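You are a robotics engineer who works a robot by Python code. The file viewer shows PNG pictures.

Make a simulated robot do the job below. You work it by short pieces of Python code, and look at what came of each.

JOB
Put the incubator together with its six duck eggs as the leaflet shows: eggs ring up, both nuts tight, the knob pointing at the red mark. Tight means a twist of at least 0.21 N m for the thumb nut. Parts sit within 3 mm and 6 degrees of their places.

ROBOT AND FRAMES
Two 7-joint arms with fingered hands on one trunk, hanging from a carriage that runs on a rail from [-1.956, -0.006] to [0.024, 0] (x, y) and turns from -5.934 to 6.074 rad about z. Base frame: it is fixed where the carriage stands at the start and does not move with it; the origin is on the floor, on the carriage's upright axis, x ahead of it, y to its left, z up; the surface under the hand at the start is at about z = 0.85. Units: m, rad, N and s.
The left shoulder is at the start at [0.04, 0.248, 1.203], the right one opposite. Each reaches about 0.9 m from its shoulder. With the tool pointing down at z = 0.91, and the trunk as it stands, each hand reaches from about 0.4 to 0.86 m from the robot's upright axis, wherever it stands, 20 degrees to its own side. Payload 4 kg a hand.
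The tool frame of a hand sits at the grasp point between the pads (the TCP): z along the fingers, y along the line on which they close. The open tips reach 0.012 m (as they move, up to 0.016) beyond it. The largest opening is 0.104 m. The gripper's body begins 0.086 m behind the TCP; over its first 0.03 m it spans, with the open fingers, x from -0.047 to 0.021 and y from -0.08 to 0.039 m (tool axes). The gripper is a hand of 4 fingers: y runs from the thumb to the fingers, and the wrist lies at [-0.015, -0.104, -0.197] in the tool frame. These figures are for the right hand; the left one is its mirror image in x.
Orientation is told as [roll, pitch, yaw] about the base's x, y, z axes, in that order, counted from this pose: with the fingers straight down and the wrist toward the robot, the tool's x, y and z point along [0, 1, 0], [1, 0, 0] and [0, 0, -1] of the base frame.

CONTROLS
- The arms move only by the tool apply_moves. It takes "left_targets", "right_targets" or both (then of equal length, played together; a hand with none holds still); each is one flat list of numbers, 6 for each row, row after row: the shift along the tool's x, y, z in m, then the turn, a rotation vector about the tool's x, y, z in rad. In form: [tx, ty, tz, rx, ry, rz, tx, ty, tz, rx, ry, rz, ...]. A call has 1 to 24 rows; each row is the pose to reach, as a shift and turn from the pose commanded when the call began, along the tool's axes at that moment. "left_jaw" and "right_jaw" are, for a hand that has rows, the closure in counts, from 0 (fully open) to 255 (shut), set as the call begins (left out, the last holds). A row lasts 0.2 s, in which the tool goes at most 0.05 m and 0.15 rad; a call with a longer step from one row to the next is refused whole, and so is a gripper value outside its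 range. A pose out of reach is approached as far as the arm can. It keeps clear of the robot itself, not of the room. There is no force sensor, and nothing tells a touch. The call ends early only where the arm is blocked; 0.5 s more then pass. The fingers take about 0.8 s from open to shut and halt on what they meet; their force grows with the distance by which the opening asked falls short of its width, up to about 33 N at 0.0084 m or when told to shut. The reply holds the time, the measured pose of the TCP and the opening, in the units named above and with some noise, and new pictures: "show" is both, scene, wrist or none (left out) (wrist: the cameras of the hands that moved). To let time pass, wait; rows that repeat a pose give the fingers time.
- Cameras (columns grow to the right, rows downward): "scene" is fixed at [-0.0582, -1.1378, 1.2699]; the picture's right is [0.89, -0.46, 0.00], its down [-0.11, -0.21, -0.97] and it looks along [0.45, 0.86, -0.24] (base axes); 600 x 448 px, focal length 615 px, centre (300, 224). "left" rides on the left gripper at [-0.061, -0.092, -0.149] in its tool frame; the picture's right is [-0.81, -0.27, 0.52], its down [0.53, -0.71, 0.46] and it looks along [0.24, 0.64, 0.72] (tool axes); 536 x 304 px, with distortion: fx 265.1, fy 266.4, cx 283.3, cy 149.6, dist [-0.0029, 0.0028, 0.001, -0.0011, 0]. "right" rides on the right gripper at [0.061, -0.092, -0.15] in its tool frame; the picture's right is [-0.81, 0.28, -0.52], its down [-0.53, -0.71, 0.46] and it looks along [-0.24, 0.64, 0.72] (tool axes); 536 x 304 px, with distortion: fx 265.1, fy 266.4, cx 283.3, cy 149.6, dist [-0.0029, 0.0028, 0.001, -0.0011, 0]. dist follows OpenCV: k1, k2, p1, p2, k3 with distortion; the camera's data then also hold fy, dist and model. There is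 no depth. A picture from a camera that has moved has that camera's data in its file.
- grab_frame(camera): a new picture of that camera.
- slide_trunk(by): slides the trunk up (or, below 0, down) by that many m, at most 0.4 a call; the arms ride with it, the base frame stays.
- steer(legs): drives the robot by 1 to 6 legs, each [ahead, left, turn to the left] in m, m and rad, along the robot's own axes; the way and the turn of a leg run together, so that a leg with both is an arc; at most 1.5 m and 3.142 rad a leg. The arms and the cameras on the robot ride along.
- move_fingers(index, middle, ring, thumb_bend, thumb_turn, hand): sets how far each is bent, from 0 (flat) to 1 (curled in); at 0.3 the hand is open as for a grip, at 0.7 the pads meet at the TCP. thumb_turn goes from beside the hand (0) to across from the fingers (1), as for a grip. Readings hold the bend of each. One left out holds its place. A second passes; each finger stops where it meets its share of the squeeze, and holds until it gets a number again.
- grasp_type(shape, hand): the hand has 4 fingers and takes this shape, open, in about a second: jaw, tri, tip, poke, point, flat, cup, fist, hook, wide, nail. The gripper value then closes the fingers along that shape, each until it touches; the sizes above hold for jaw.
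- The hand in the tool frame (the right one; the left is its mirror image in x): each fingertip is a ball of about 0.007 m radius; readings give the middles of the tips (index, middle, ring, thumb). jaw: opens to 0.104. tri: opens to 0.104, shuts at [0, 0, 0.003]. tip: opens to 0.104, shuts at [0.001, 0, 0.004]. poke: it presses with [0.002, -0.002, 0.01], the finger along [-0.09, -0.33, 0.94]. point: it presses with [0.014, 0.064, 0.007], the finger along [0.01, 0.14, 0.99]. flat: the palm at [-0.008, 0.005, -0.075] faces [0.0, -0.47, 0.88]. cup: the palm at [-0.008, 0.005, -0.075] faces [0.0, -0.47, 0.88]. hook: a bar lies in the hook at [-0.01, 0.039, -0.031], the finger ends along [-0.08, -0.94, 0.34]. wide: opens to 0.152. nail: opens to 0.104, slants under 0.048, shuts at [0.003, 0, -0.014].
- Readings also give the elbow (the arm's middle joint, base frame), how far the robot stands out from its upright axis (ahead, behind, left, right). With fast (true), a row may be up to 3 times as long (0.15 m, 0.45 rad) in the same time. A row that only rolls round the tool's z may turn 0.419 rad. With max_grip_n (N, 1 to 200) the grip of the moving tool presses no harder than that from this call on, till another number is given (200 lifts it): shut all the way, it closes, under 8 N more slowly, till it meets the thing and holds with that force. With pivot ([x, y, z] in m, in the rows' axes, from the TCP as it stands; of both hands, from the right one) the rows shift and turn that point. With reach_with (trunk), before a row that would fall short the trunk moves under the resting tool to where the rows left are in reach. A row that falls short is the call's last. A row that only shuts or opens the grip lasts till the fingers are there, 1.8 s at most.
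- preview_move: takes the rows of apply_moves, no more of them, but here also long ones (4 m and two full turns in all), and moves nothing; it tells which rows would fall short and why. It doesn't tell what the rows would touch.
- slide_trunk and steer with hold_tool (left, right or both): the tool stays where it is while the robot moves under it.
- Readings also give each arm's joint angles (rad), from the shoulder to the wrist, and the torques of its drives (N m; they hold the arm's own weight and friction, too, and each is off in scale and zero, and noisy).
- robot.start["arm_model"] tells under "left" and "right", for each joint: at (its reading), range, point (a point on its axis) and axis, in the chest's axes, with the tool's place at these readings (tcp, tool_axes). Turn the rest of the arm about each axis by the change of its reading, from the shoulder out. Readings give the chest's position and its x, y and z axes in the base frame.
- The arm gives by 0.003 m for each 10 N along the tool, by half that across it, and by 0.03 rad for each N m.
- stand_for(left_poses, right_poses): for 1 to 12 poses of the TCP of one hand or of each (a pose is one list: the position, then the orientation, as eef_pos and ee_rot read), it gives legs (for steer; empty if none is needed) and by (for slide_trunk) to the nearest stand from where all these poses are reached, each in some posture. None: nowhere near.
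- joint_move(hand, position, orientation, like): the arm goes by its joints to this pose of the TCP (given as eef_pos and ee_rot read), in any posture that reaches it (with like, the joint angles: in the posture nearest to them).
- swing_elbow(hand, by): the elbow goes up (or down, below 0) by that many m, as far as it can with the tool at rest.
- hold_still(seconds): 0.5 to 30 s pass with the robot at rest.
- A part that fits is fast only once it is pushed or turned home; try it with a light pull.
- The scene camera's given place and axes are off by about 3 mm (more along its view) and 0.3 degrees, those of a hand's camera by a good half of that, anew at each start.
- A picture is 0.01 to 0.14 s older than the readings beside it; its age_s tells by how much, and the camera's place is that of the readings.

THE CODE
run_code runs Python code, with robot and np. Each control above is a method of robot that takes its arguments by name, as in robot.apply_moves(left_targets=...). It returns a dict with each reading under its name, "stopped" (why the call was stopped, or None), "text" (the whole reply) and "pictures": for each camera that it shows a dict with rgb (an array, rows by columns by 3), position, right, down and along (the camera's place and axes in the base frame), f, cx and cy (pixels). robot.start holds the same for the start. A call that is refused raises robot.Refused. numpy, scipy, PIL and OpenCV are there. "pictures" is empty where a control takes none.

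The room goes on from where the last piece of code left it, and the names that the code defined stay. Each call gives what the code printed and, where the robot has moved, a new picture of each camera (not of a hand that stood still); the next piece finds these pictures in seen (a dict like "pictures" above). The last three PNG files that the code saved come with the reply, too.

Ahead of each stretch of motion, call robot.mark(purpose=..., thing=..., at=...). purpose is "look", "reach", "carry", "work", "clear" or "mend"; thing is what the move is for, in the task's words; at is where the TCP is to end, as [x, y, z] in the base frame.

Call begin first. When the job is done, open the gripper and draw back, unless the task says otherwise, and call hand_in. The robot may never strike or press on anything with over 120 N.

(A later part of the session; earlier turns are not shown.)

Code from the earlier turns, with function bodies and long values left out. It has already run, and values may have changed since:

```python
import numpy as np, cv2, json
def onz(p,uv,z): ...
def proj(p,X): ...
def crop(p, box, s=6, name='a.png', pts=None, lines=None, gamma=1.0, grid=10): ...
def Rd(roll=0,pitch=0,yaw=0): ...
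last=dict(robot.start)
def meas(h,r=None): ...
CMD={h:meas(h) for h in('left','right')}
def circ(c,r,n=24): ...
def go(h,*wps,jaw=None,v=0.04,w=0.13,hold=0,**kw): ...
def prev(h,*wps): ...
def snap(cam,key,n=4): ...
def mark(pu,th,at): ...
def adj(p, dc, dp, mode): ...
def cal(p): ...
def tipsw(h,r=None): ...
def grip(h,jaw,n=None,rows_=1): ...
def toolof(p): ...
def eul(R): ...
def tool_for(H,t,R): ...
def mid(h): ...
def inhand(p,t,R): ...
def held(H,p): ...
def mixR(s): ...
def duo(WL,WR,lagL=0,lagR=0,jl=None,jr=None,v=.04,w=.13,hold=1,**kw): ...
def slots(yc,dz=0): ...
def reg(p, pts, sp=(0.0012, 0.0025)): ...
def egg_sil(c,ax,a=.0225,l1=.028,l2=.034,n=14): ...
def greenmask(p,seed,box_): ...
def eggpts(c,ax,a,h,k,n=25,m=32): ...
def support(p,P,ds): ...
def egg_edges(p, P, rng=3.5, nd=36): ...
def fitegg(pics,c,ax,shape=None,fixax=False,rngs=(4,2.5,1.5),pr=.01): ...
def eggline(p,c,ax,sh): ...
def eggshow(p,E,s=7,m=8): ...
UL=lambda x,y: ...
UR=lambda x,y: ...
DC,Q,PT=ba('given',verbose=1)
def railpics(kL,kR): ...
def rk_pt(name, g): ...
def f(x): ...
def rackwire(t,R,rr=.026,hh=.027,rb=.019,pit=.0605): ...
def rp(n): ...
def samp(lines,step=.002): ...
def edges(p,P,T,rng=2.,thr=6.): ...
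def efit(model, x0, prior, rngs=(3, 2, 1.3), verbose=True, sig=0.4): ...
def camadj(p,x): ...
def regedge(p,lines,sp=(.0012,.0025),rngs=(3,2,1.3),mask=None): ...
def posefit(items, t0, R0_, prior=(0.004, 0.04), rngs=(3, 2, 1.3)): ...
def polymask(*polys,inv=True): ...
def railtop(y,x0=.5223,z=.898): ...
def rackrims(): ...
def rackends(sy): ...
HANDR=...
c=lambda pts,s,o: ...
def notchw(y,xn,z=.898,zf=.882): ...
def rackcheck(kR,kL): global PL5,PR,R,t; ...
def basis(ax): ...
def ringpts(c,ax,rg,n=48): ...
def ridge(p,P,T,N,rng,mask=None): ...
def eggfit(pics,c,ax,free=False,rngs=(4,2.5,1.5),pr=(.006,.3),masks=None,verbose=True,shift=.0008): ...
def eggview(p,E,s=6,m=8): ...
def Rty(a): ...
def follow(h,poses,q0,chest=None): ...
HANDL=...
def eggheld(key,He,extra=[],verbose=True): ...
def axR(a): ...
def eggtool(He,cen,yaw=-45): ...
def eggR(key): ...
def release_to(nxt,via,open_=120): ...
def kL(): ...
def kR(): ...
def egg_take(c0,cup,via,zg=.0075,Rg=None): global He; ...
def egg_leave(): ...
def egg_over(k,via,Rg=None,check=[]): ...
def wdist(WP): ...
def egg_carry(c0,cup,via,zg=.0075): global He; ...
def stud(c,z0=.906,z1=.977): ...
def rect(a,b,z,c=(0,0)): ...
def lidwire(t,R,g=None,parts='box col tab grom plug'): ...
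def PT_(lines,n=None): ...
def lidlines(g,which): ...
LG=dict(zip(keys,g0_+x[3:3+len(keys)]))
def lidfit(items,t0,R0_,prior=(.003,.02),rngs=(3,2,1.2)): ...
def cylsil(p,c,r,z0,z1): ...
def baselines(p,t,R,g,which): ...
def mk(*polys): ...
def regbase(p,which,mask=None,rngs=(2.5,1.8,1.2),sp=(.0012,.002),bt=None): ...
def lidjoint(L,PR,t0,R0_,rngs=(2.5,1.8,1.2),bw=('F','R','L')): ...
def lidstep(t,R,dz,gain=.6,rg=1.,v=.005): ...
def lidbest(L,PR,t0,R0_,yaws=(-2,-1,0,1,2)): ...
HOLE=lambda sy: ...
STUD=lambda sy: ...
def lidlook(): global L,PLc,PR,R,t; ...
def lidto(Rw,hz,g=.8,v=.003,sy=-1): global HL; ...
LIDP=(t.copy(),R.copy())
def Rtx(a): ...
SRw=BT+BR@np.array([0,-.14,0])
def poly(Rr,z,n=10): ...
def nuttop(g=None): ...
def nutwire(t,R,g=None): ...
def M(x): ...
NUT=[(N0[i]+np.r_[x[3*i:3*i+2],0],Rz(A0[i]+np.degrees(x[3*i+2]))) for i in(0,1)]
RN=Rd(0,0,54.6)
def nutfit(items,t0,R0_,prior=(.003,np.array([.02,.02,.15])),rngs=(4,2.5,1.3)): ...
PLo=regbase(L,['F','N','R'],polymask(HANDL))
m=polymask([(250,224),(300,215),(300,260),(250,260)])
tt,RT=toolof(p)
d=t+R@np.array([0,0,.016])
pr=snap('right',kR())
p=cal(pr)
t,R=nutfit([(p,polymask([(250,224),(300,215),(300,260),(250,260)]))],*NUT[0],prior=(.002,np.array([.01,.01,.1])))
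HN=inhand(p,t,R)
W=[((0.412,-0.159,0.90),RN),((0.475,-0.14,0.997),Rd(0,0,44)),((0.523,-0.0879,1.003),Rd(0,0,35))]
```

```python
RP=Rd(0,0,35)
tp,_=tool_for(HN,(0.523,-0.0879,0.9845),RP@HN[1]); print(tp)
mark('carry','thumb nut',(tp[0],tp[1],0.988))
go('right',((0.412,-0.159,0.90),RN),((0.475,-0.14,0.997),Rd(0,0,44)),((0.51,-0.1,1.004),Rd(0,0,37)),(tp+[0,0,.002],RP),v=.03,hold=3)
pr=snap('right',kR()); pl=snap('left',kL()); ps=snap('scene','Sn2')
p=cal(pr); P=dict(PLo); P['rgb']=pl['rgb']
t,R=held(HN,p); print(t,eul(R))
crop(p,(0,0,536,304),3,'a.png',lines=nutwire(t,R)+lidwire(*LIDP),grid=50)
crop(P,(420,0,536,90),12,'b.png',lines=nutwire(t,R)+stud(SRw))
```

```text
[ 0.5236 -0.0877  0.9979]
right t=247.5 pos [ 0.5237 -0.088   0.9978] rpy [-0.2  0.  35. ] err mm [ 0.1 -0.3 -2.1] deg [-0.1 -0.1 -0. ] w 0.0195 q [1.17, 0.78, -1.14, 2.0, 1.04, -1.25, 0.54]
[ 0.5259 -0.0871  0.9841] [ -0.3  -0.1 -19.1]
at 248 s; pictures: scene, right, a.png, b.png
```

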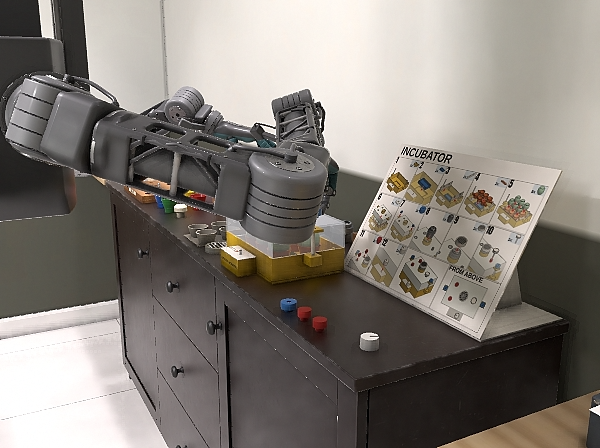

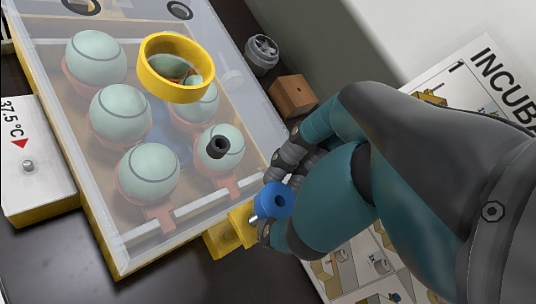

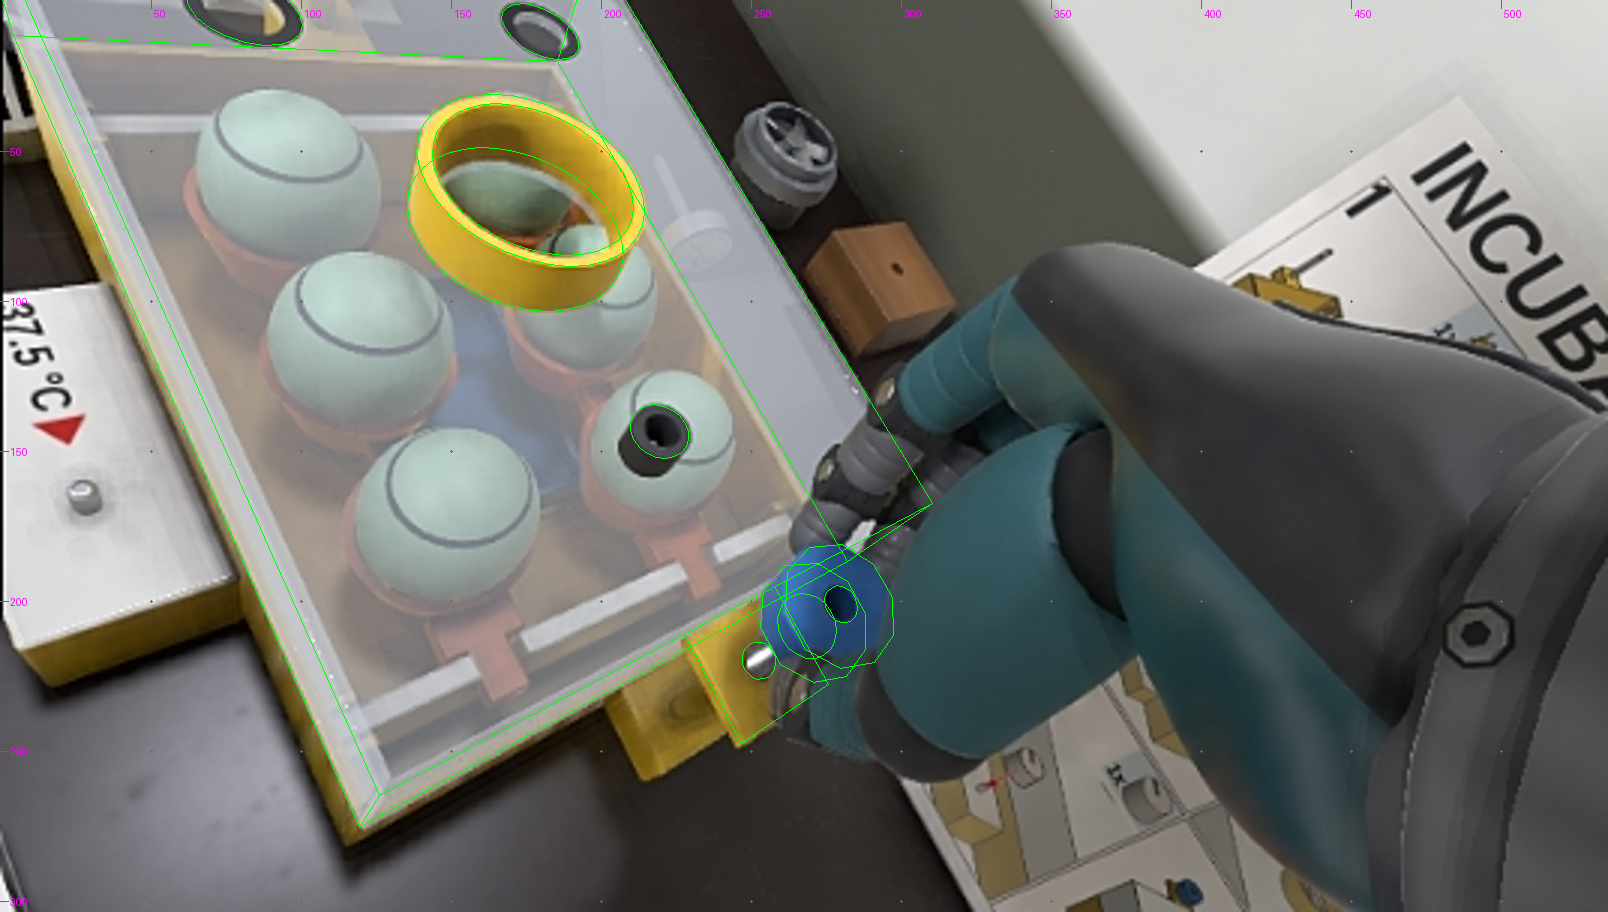

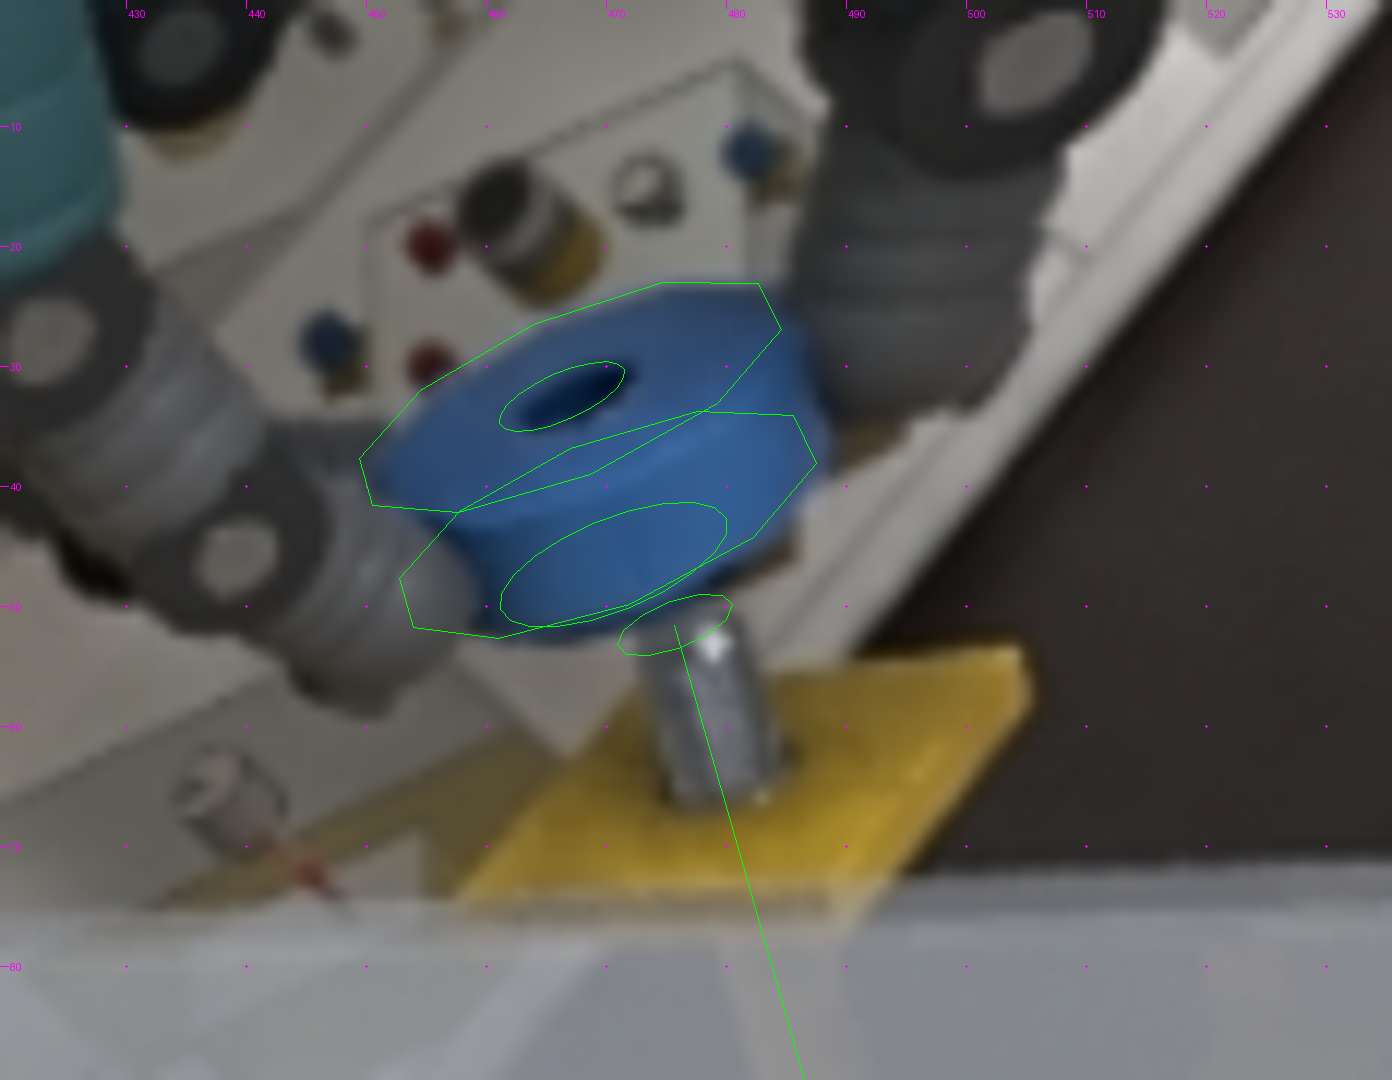

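```python
print(LG, HANDR)
crop(p,(225,160,320,260),10,'a.png')
crop(P,(440,10,510,80),14,'b.png',gamma=.8)
```

```text
{'a': 0.0851, 'b': 0.1253, 'H': 0.0553, 'ro': np.float64(0.02919365202710441), 'ri': np.float64(0.025775381978632127), 'hc': np.float64(0.0755215059063776), 'ty': 0.1402, 'tr': np.float64(0.004824676647152859), 'tz': 0.0553, 'tw': np.float64(0.014995309364149617), 'te': 0.1552, 'gy': np.float64(-0.07642249698573583), 'gr': np.float64(0.007913890584157967), 'gz': np.float64(0.0670678238777937), 'px': np.float64(0.04187353618314112), 'py': np.float64(0.07800053046951536), 'pr': np.float64(0.012488158978422748)} [(245, 232), (290, 222), (292, 205), (305, 172), (335, 145), (300, 135), (345, 80), (536, 120), (536, 304), (440, 304), (378, 220), (320, 272), (285, 272), (248, 262)]
at 248 s; pictures: a.png, b.png
```

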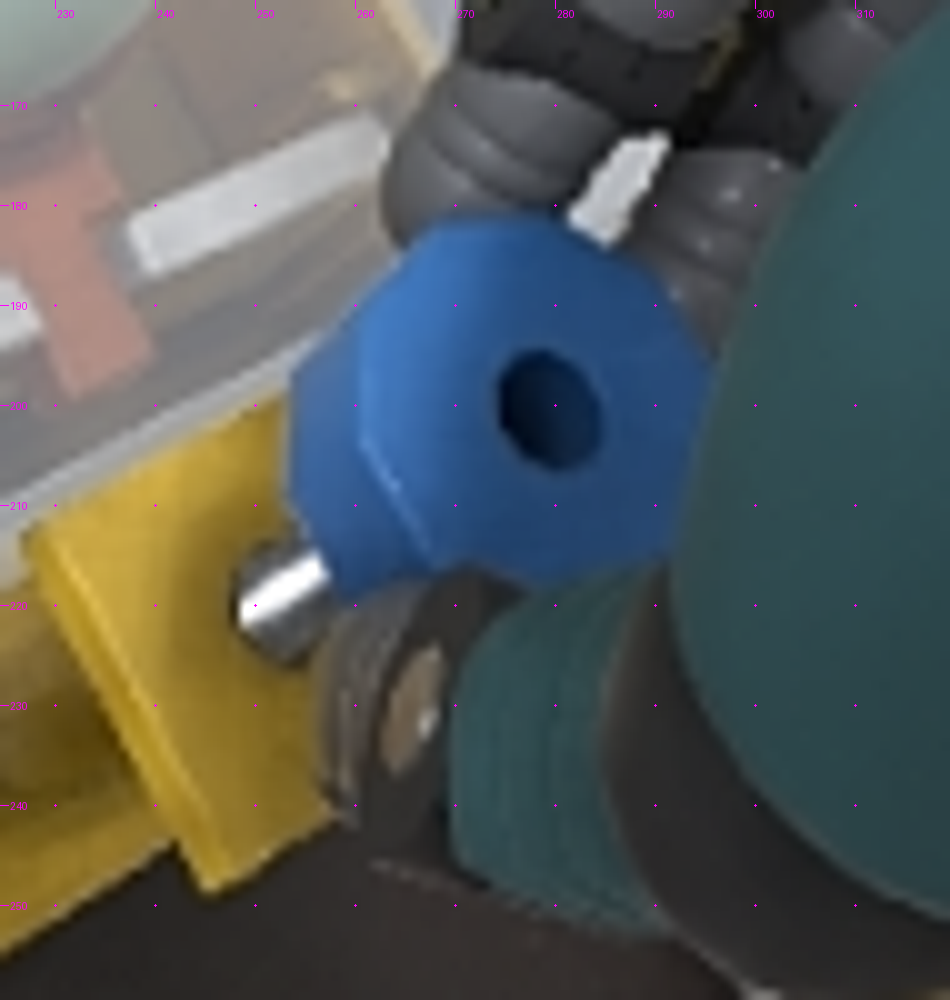

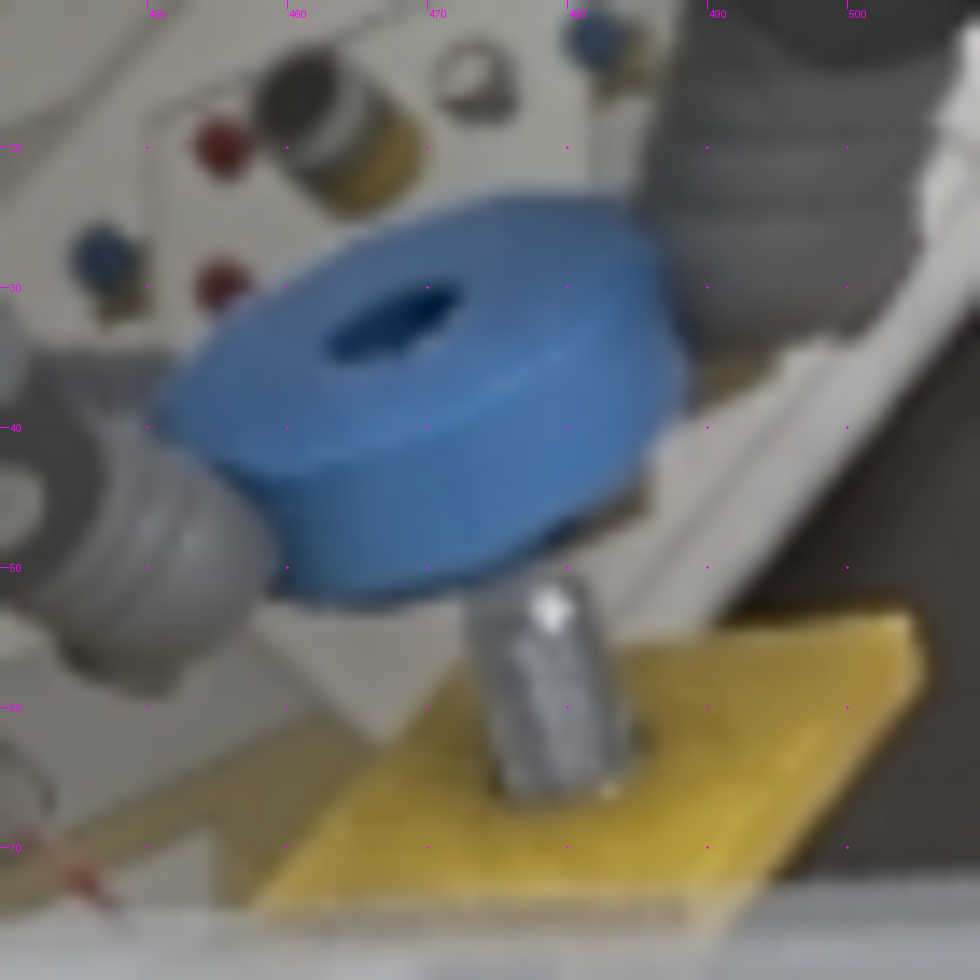

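```python
def reglid(p,which,mask=None,sp=(.0015,.003),rngs=(3,2,1.2),init=None):
    # register a picture on the lid's edges
    P_,T_=PT_(lidlines(LG,which)); P_=LIDP[0]+P_@LIDP[1].T; T_=T_@LIDP[1].T
    base=init if init is not None else cal(p)
    if mask is not None: k=mask(proj(base,P_)); P_,T_=P_[k],T_[k]
    z=np.zeros_like(DC[p['cam']])
    x=efit(lambda x:[(adj(base,z,x,'given'),P_,T_)],np.zeros(6),[sp[0]]*3+[sp[1]]*3,rngs); print('reg',(x*1000).round(1)); return adj(base,z,x,'given')
mR=polymask(HANDR,[(250,175),(300,100),(350,80),(320,240),(250,240)])
A=reglid(pr,['F','col','tr','g','p','N','Rb'],mR)
P=dict(PLo); P['rgb']=pl['rgb']; P['cam']='left'
B=reglid(P,['R','col','tr','g','p','F'],polymask(HANDL),init=P,sp=(.0006,.0015))
t0,R0=held(HN,A); print(t0)
mN=polymask([(255,216),(290,216),(295,195),(320,195),(320,260),(255,260)])
t,R=nutfit([(A,mN),(B,None)],t0,R0,prior=(.003,np.array([.03,.03,.1])))
print(t,eul(R))
def studfit(items,c0,z0=.963,z1=.975):
    def M(x):
        o=[]
        for p,(za,zb) in items:
            P_,T_=samp(cylsil(p,x,.004,za,zb),.001); o.append((p,P_,T_))
        return o
    n0=None
    return efit(M,np.array(c0[:2]),[.001,.001],(2,1.3))
c=studfit([(A,(.9625,.9675)),(B,(.9635,.9755))],SRw); print(c,SRw)
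crop(A,(225,160,320,260),10,'a.png',lines=nutwire(t,R)+cylsil(A,c,.004,.961,.977)+lidwire(*LIDP,parts='tab'))
crop(B,(440,10,510,80),14,'b.png',lines=nutwire(t,R)+cylsil(B,c,.004,.961,.977)+lidwire(*LIDP,parts='tab')+[circ((*c,.977),.004,16)],gamma=.8)
```

```text
n [(260, 284, 0.12)]
sd [0.0003 0.0004 0.0002 0.0015 0.0014 0.0011]
reg [-1.1  0.  -0.1  0.7  2.8  3.1]
n [(256, 274, 0.18)]
sd [0.0003 0.0003 0.0003 0.0011 0.001  0.0009]
reg [-1.   0.3 -0.1 -0.  -0.2  0.4]
[ 0.5254 -0.0866  0.9838]
n [(48, 48, 0.24), (69, 70, 0.37)]
sd [0.0003 0.0003 0.0002 0.0156 0.0149 0.0459]
[ 0.5253 -0.0864  0.9838] [ -0.8  -1.1 -19.7]
n [(10, 10, 0.18), (24, 24, 0.15)]
sd [0.0002 0.0002]
[ 0.5231 -0.0879] [ 0.523  -0.0879  0.    ]
at 248 s; pictures: a.png, b.png
```

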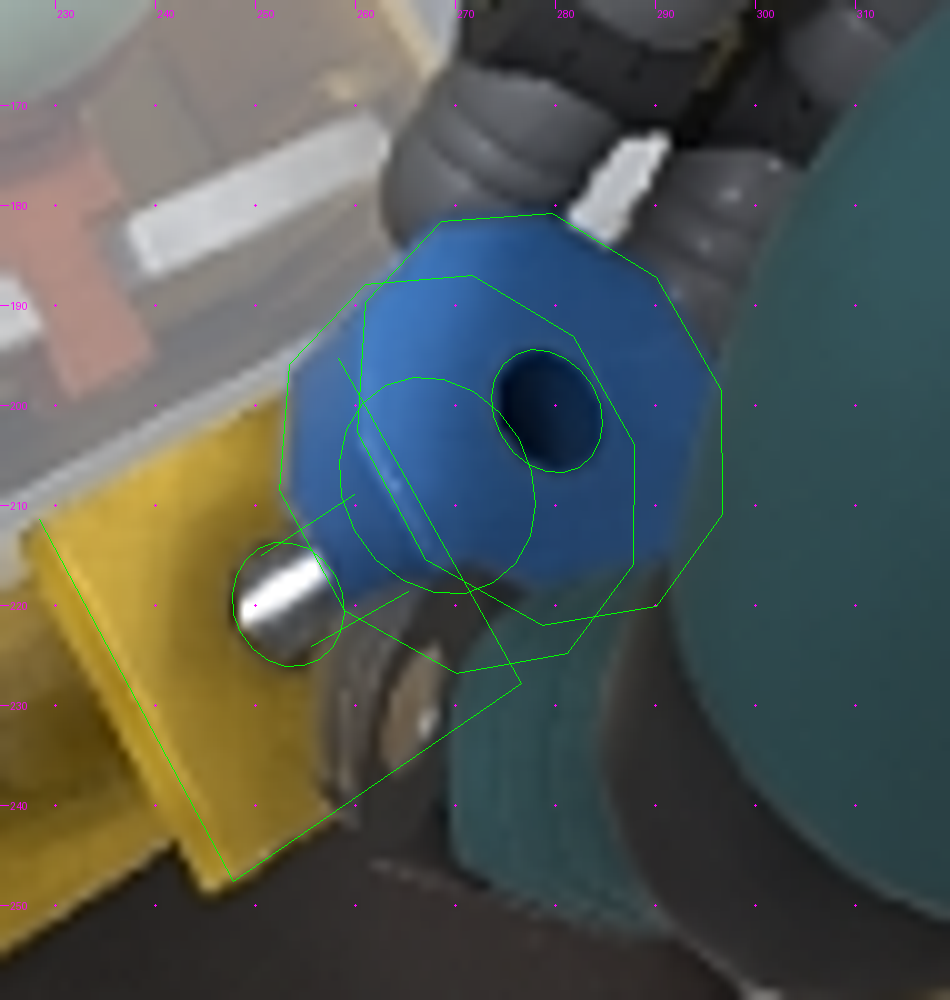

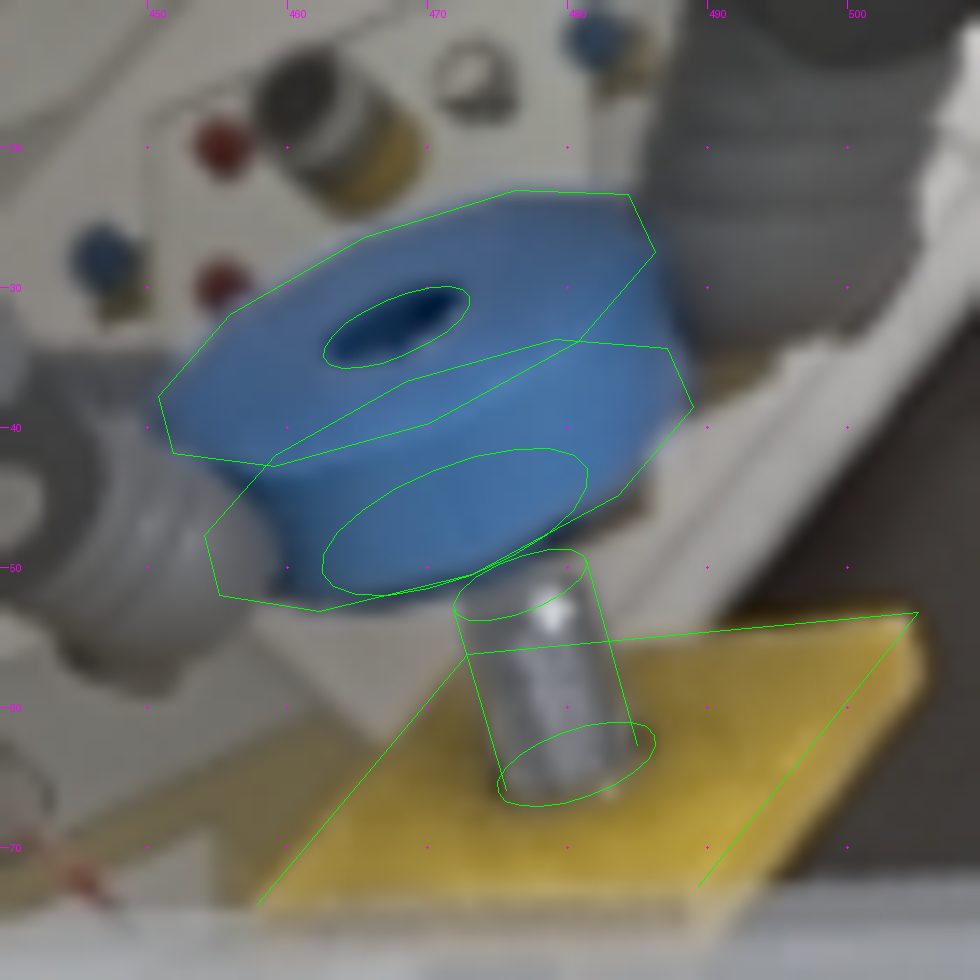

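```python
SR2=c.copy()
def nutlook(save=True):
    global A,B
    pr=snap('right',kR()); pl=snap('left',kL())
    A=reglid(pr,['F','col','tr','g','p','N','Rb'],mR)
    P=dict(B0); P['rgb']=pl['rgb']; B=P
    t0,R0=held(HN,A); print('held',t0,eul(R0))
    t,R=nutfit([(A,mN),(B,None)],t0,R0,prior=(.003,np.array([.03,.03,.1])))
    print('nut',t,eul(R),'off mm',((t[:2]-SR2)*1000).round(2))
    crop(A,(225,160,320,260),10,'a.png',lines=nutwire(t,R)+cylsil(A,SR2,.004,.961,.977))
    crop(B,(440,10,510,80),14,'b.png',lines=nutwire(t,R)+cylsil(B,SR2,.004,.961,.977),gamma=.8)
    return t,R
B0=B
HN=inhand(A,t,R)
d=np.r_[SR2-t[:2],-.0045]
go('right',(CMD['right'][0]+d,None),v=.004,hold=3)
print(last['right_joint torques'] if 'right_joint torques' in last else [k for k in last])
t,R=nutlook()
```

```text
right t=248.6 pos [ 0.5229 -0.0899  0.9951] rpy [-0.2  0.  35. ] err mm [ 1.5 -0.7 -0.3] deg [-0.1 -0.1 -0. ] w 0.0195 q [1.16, 0.79, -1.14, 2.01, 1.04, -1.24, 0.54]
[16.04, 2.36, 9.89, 1.63, -0.45, 0.7, -0.01]
n [(242, 276, 0.12)]
sd [0.0003 0.0004 0.0003 0.0015 0.0015 0.0012]
reg [-1.1  1.2 -1.3 -0.7  4.   4.6]
held [ 0.522  -0.0885  0.9798] [ -0.8  -1.1 -19.7]
n [(49, 49, 0.2), (69, 70, 0.3)]
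sd [0.0003 0.0003 0.0002 0.0149 0.014  0.043 ]
nut [ 0.5222 -0.0888  0.9799] [ -1.5  -2.2 -19. ] off mm [-0.85 -0.91]
at 249 s; pictures: scene, right, a.png, b.png
```

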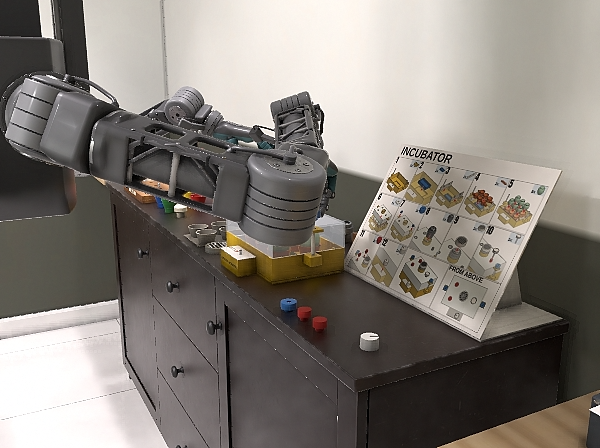

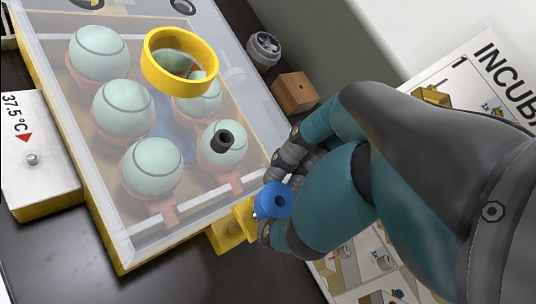

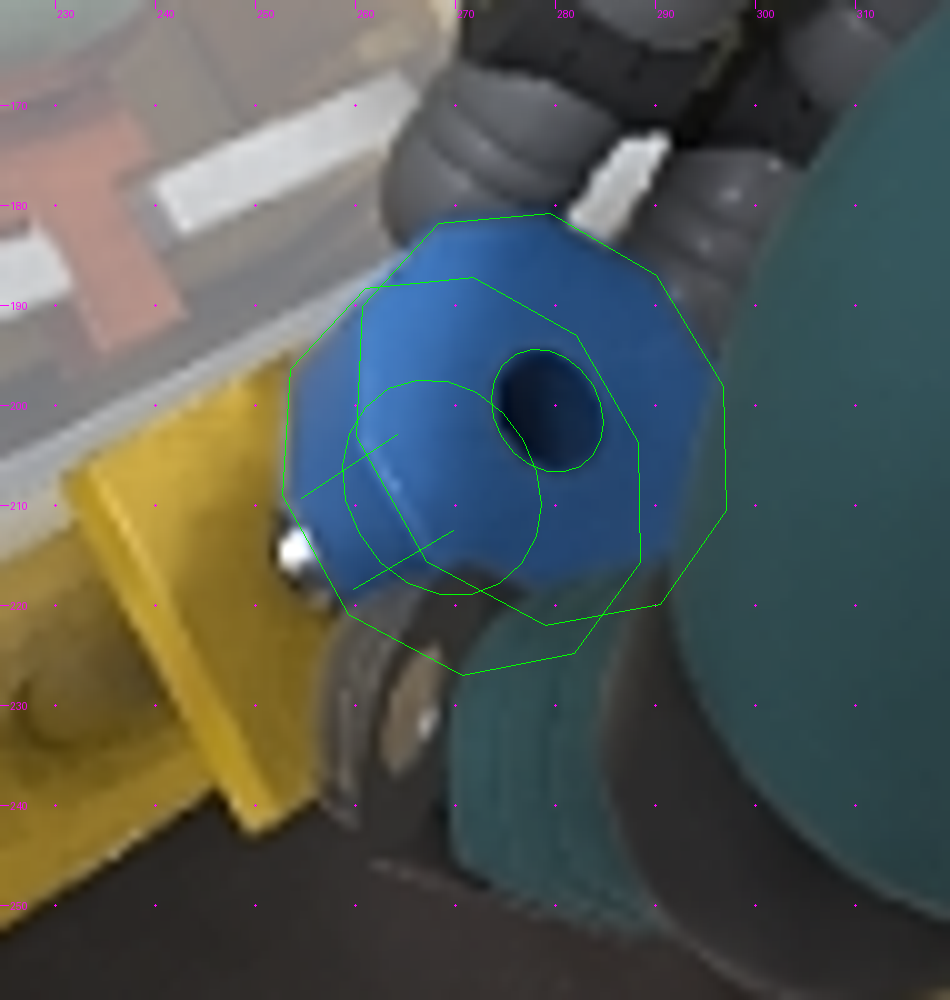

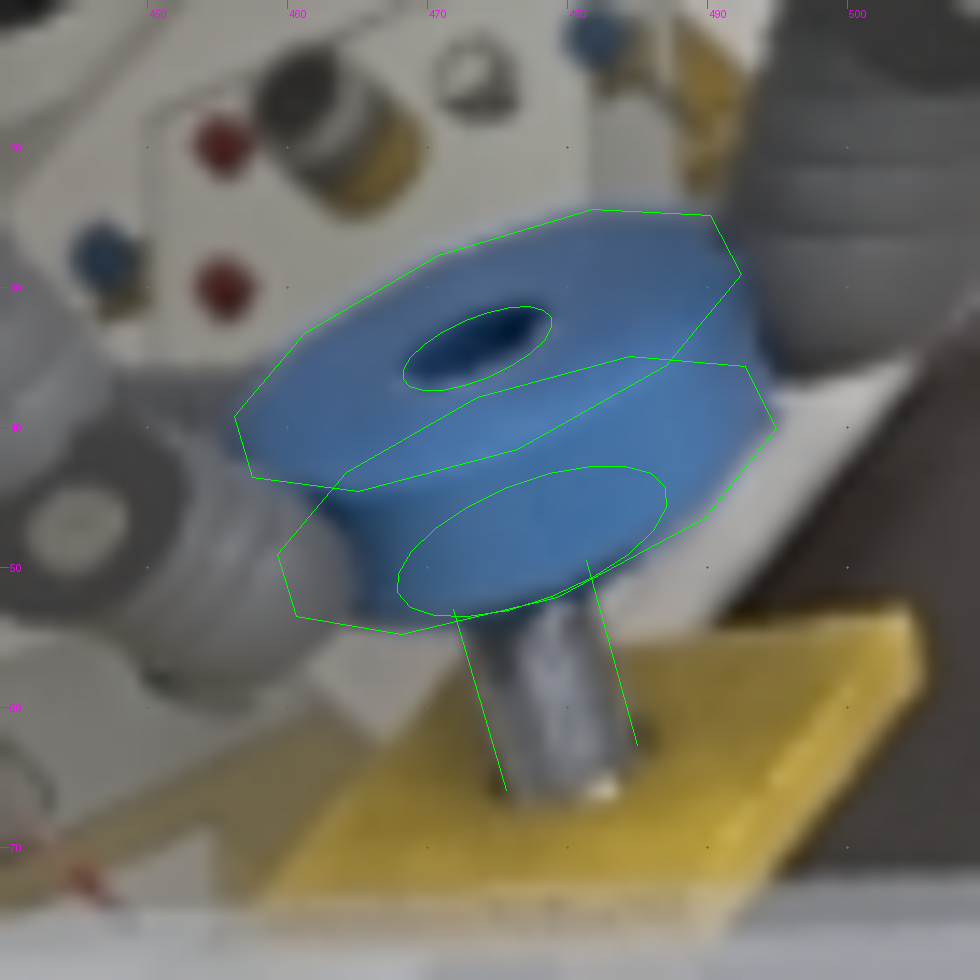

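```python
go('right',(CMD['right'][0]+[.0007,.0008,-.003],None),v=.003,hold=3)
print(last['right_joint torques'])
t,R=nutlook()
```

```text
right t=249.7 pos [ 0.5224 -0.0881  0.9928] rpy [-0.2  0.  35. ] err mm [0.3 0.3 0.4] deg [-0.1 -0.1 -0. ] w 0.0197 q [1.16, 0.79, -1.15, 2.01, 1.03, -1.24, 0.54]
[15.92, 1.64, 9.79, 1.46, -0.46, 0.75, -0.05]
n [(241, 276, 0.11)]
sd [0.0003 0.0004 0.0002 0.0015 0.0014 0.0012]
reg [-1.2  0.1 -1.1  0.5  3.1  4.4]
held [ 0.5226 -0.0873  0.9771] [ -0.8  -1.2 -19.7]
n [(49, 49, 0.19), (69, 70, 0.37)]
sd [0.0003 0.0003 0.0002 0.0146 0.0141 0.0439]
nut [ 0.5234 -0.0877  0.9768] [ -1.   -3.1 -17.9] off mm [0.32 0.14]
at 250 s; pictures: scene, a.png, b.png
```

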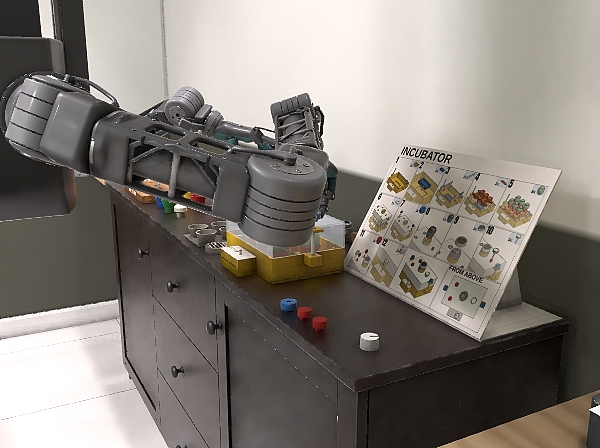

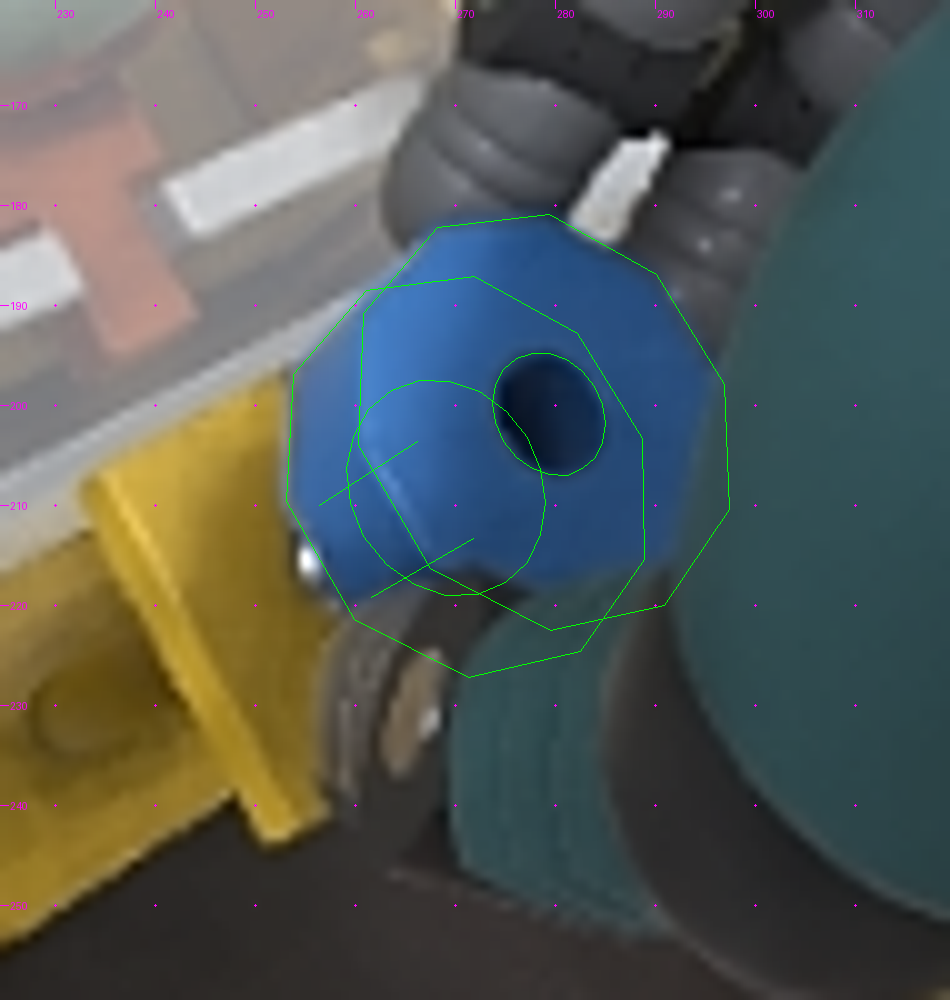

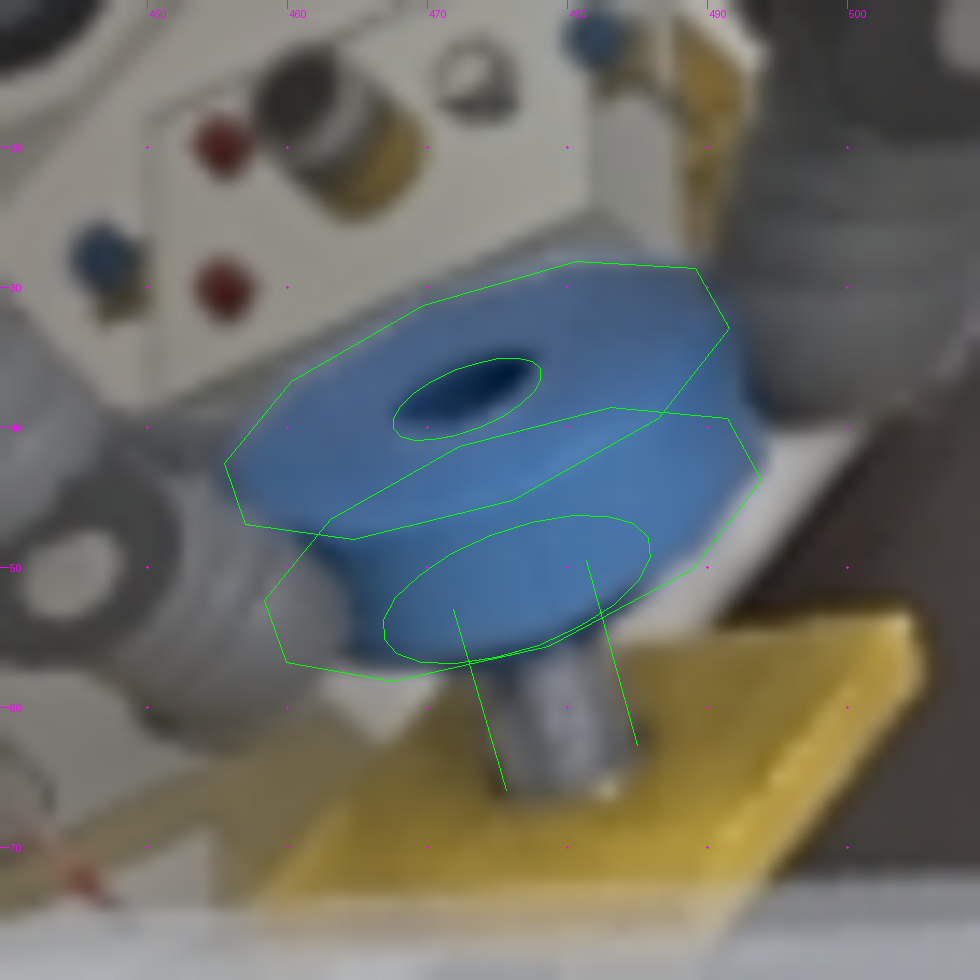

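```python
go('right',(CMD['right'][0]+[0,0,-.0045],None),v=.0015,hold=2)
print(last['right_joint torques'],last['right_fingertips'])
t,R=nutlook()
```

```text
right t=251.0 pos [ 0.5228 -0.0883  0.9873] rpy [-0.1  0.  35. ] err mm [ 0.7  0.1 -0.6] deg [-0.1 -0.1 -0. ] w 0.0197 q [1.15, 0.79, -1.15, 2.01, 1.02, -1.23, 0.54]
[16.09, 2.67, 10.24, 1.35, -0.45, 0.69, -0.03] [[0.0085, 0.0167, 0.0046], [-0.0089, 0.0171, 0.0038], [-0.0256, -0.0036, -0.0641], [-0.0007, -0.0193, 0.0036]]
n [(230, 274, 0.11)]
sd [0.0003 0.0004 0.0002 0.0016 0.0015 0.0012]
reg [-0.7  1.1 -0.2 -0.3  3.2  3.1]
held [ 0.5221 -0.0868  0.9726] [ -0.7  -1.1 -19.7]
n [(49, 49, 0.15), (67, 70, 0.28)]
sd [0.0003 0.0003 0.0002 0.0144 0.0143 0.0423]
nut [ 0.5223 -0.0871  0.9725] [ -0.5  -1.9 -17.4] off mm [-0.79  0.8 ]
at 251 s; pictures: scene, right, a.png, b.png
```

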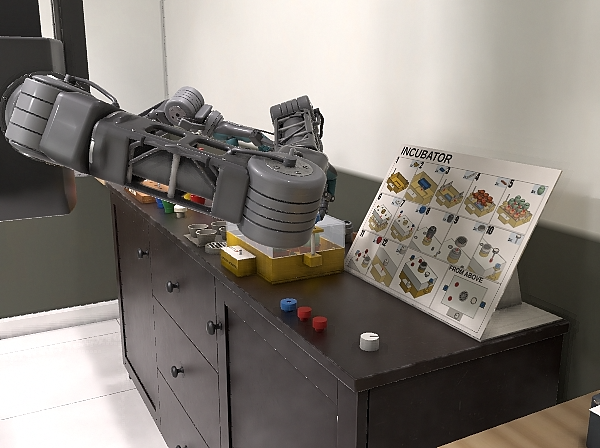

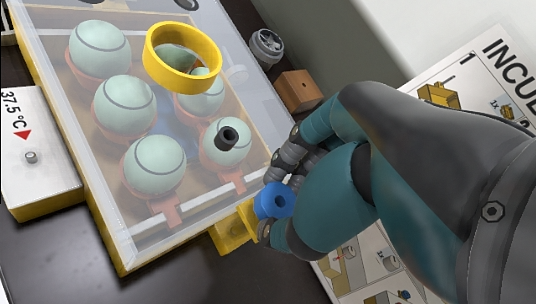

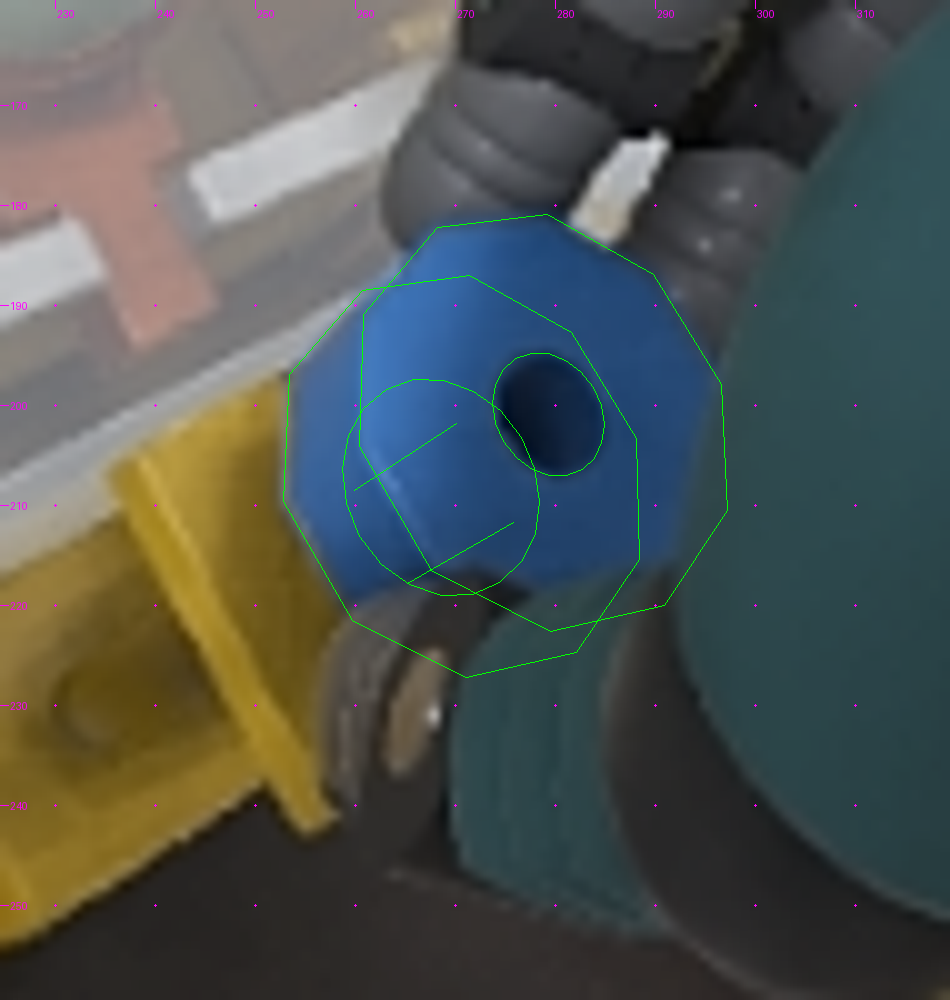

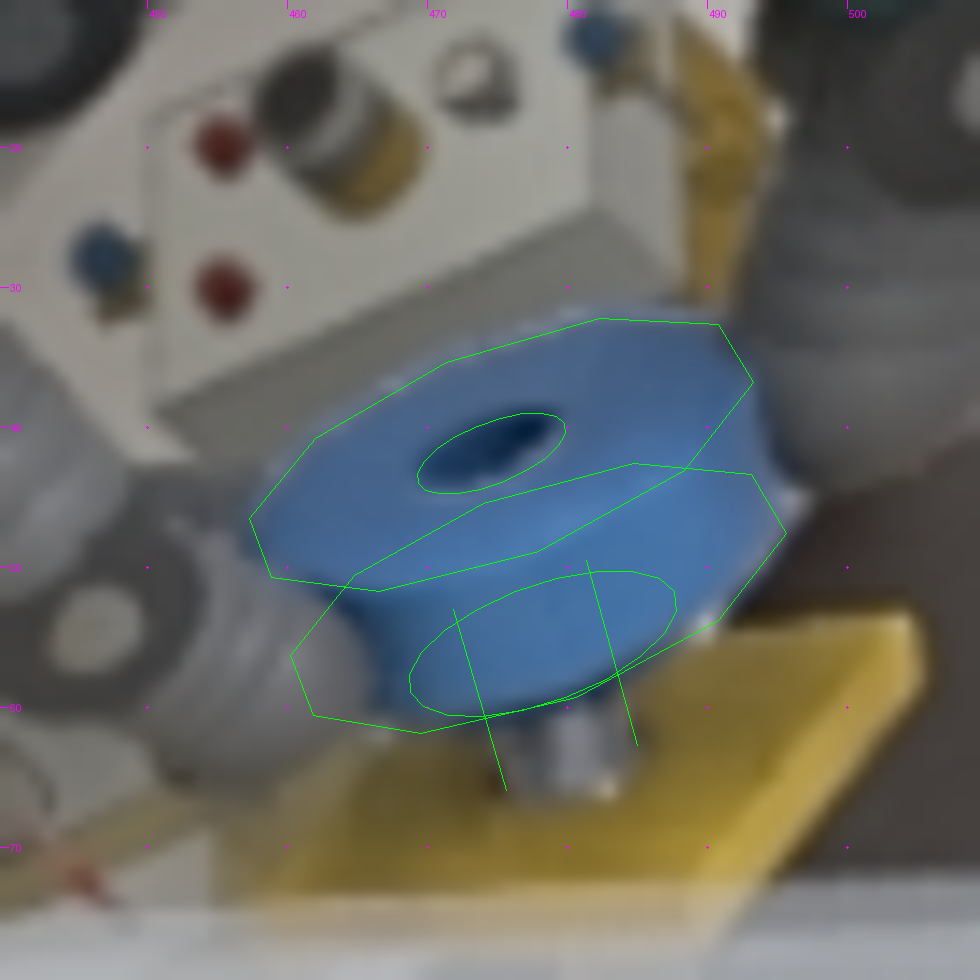

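```python
go('right',(CMD['right'][0]+[.0004,-.0005,-.004],None),v=.0015,hold=2)
print(last['right_joint torques'],last['right_fingertips'])
t,R=nutlook()
```

```text
right t=252.3 pos [ 0.5231 -0.0894  0.9843] rpy [-0.1  0.  35. ] err mm [ 0.6 -0.5  0.4] deg [-0.1 -0.1 -0. ] w 0.0197 q [1.14, 0.79, -1.15, 2.01, 1.02, -1.23, 0.54]
[15.41, 2.98, 9.82, 1.39, -0.47, 0.58, 0.0] [[0.0085, 0.0167, 0.0046], [-0.0089, 0.0171, 0.0038], [-0.0256, -0.0036, -0.0641], [-0.0001, -0.0191, 0.0023]]
n [(226, 274, 0.12)]
sd [0.0003 0.0004 0.0002 0.0016 0.0015 0.0012]
reg [-1.   0.8 -0.2  0.4  3.9  3.2]
held [ 0.5225 -0.0878  0.9691] [ -0.7  -1.2 -19.7]
n [(49, 49, 0.18), (69, 70, 0.31)]
sd [0.0003 0.0003 0.0002 0.015  0.0142 0.045 ]
nut [ 0.5228 -0.0884  0.9694] [ -1.9  -2.9 -18.9] off mm [-0.32 -0.57]
at 252 s; pictures: scene, right, a.png, b.png
```

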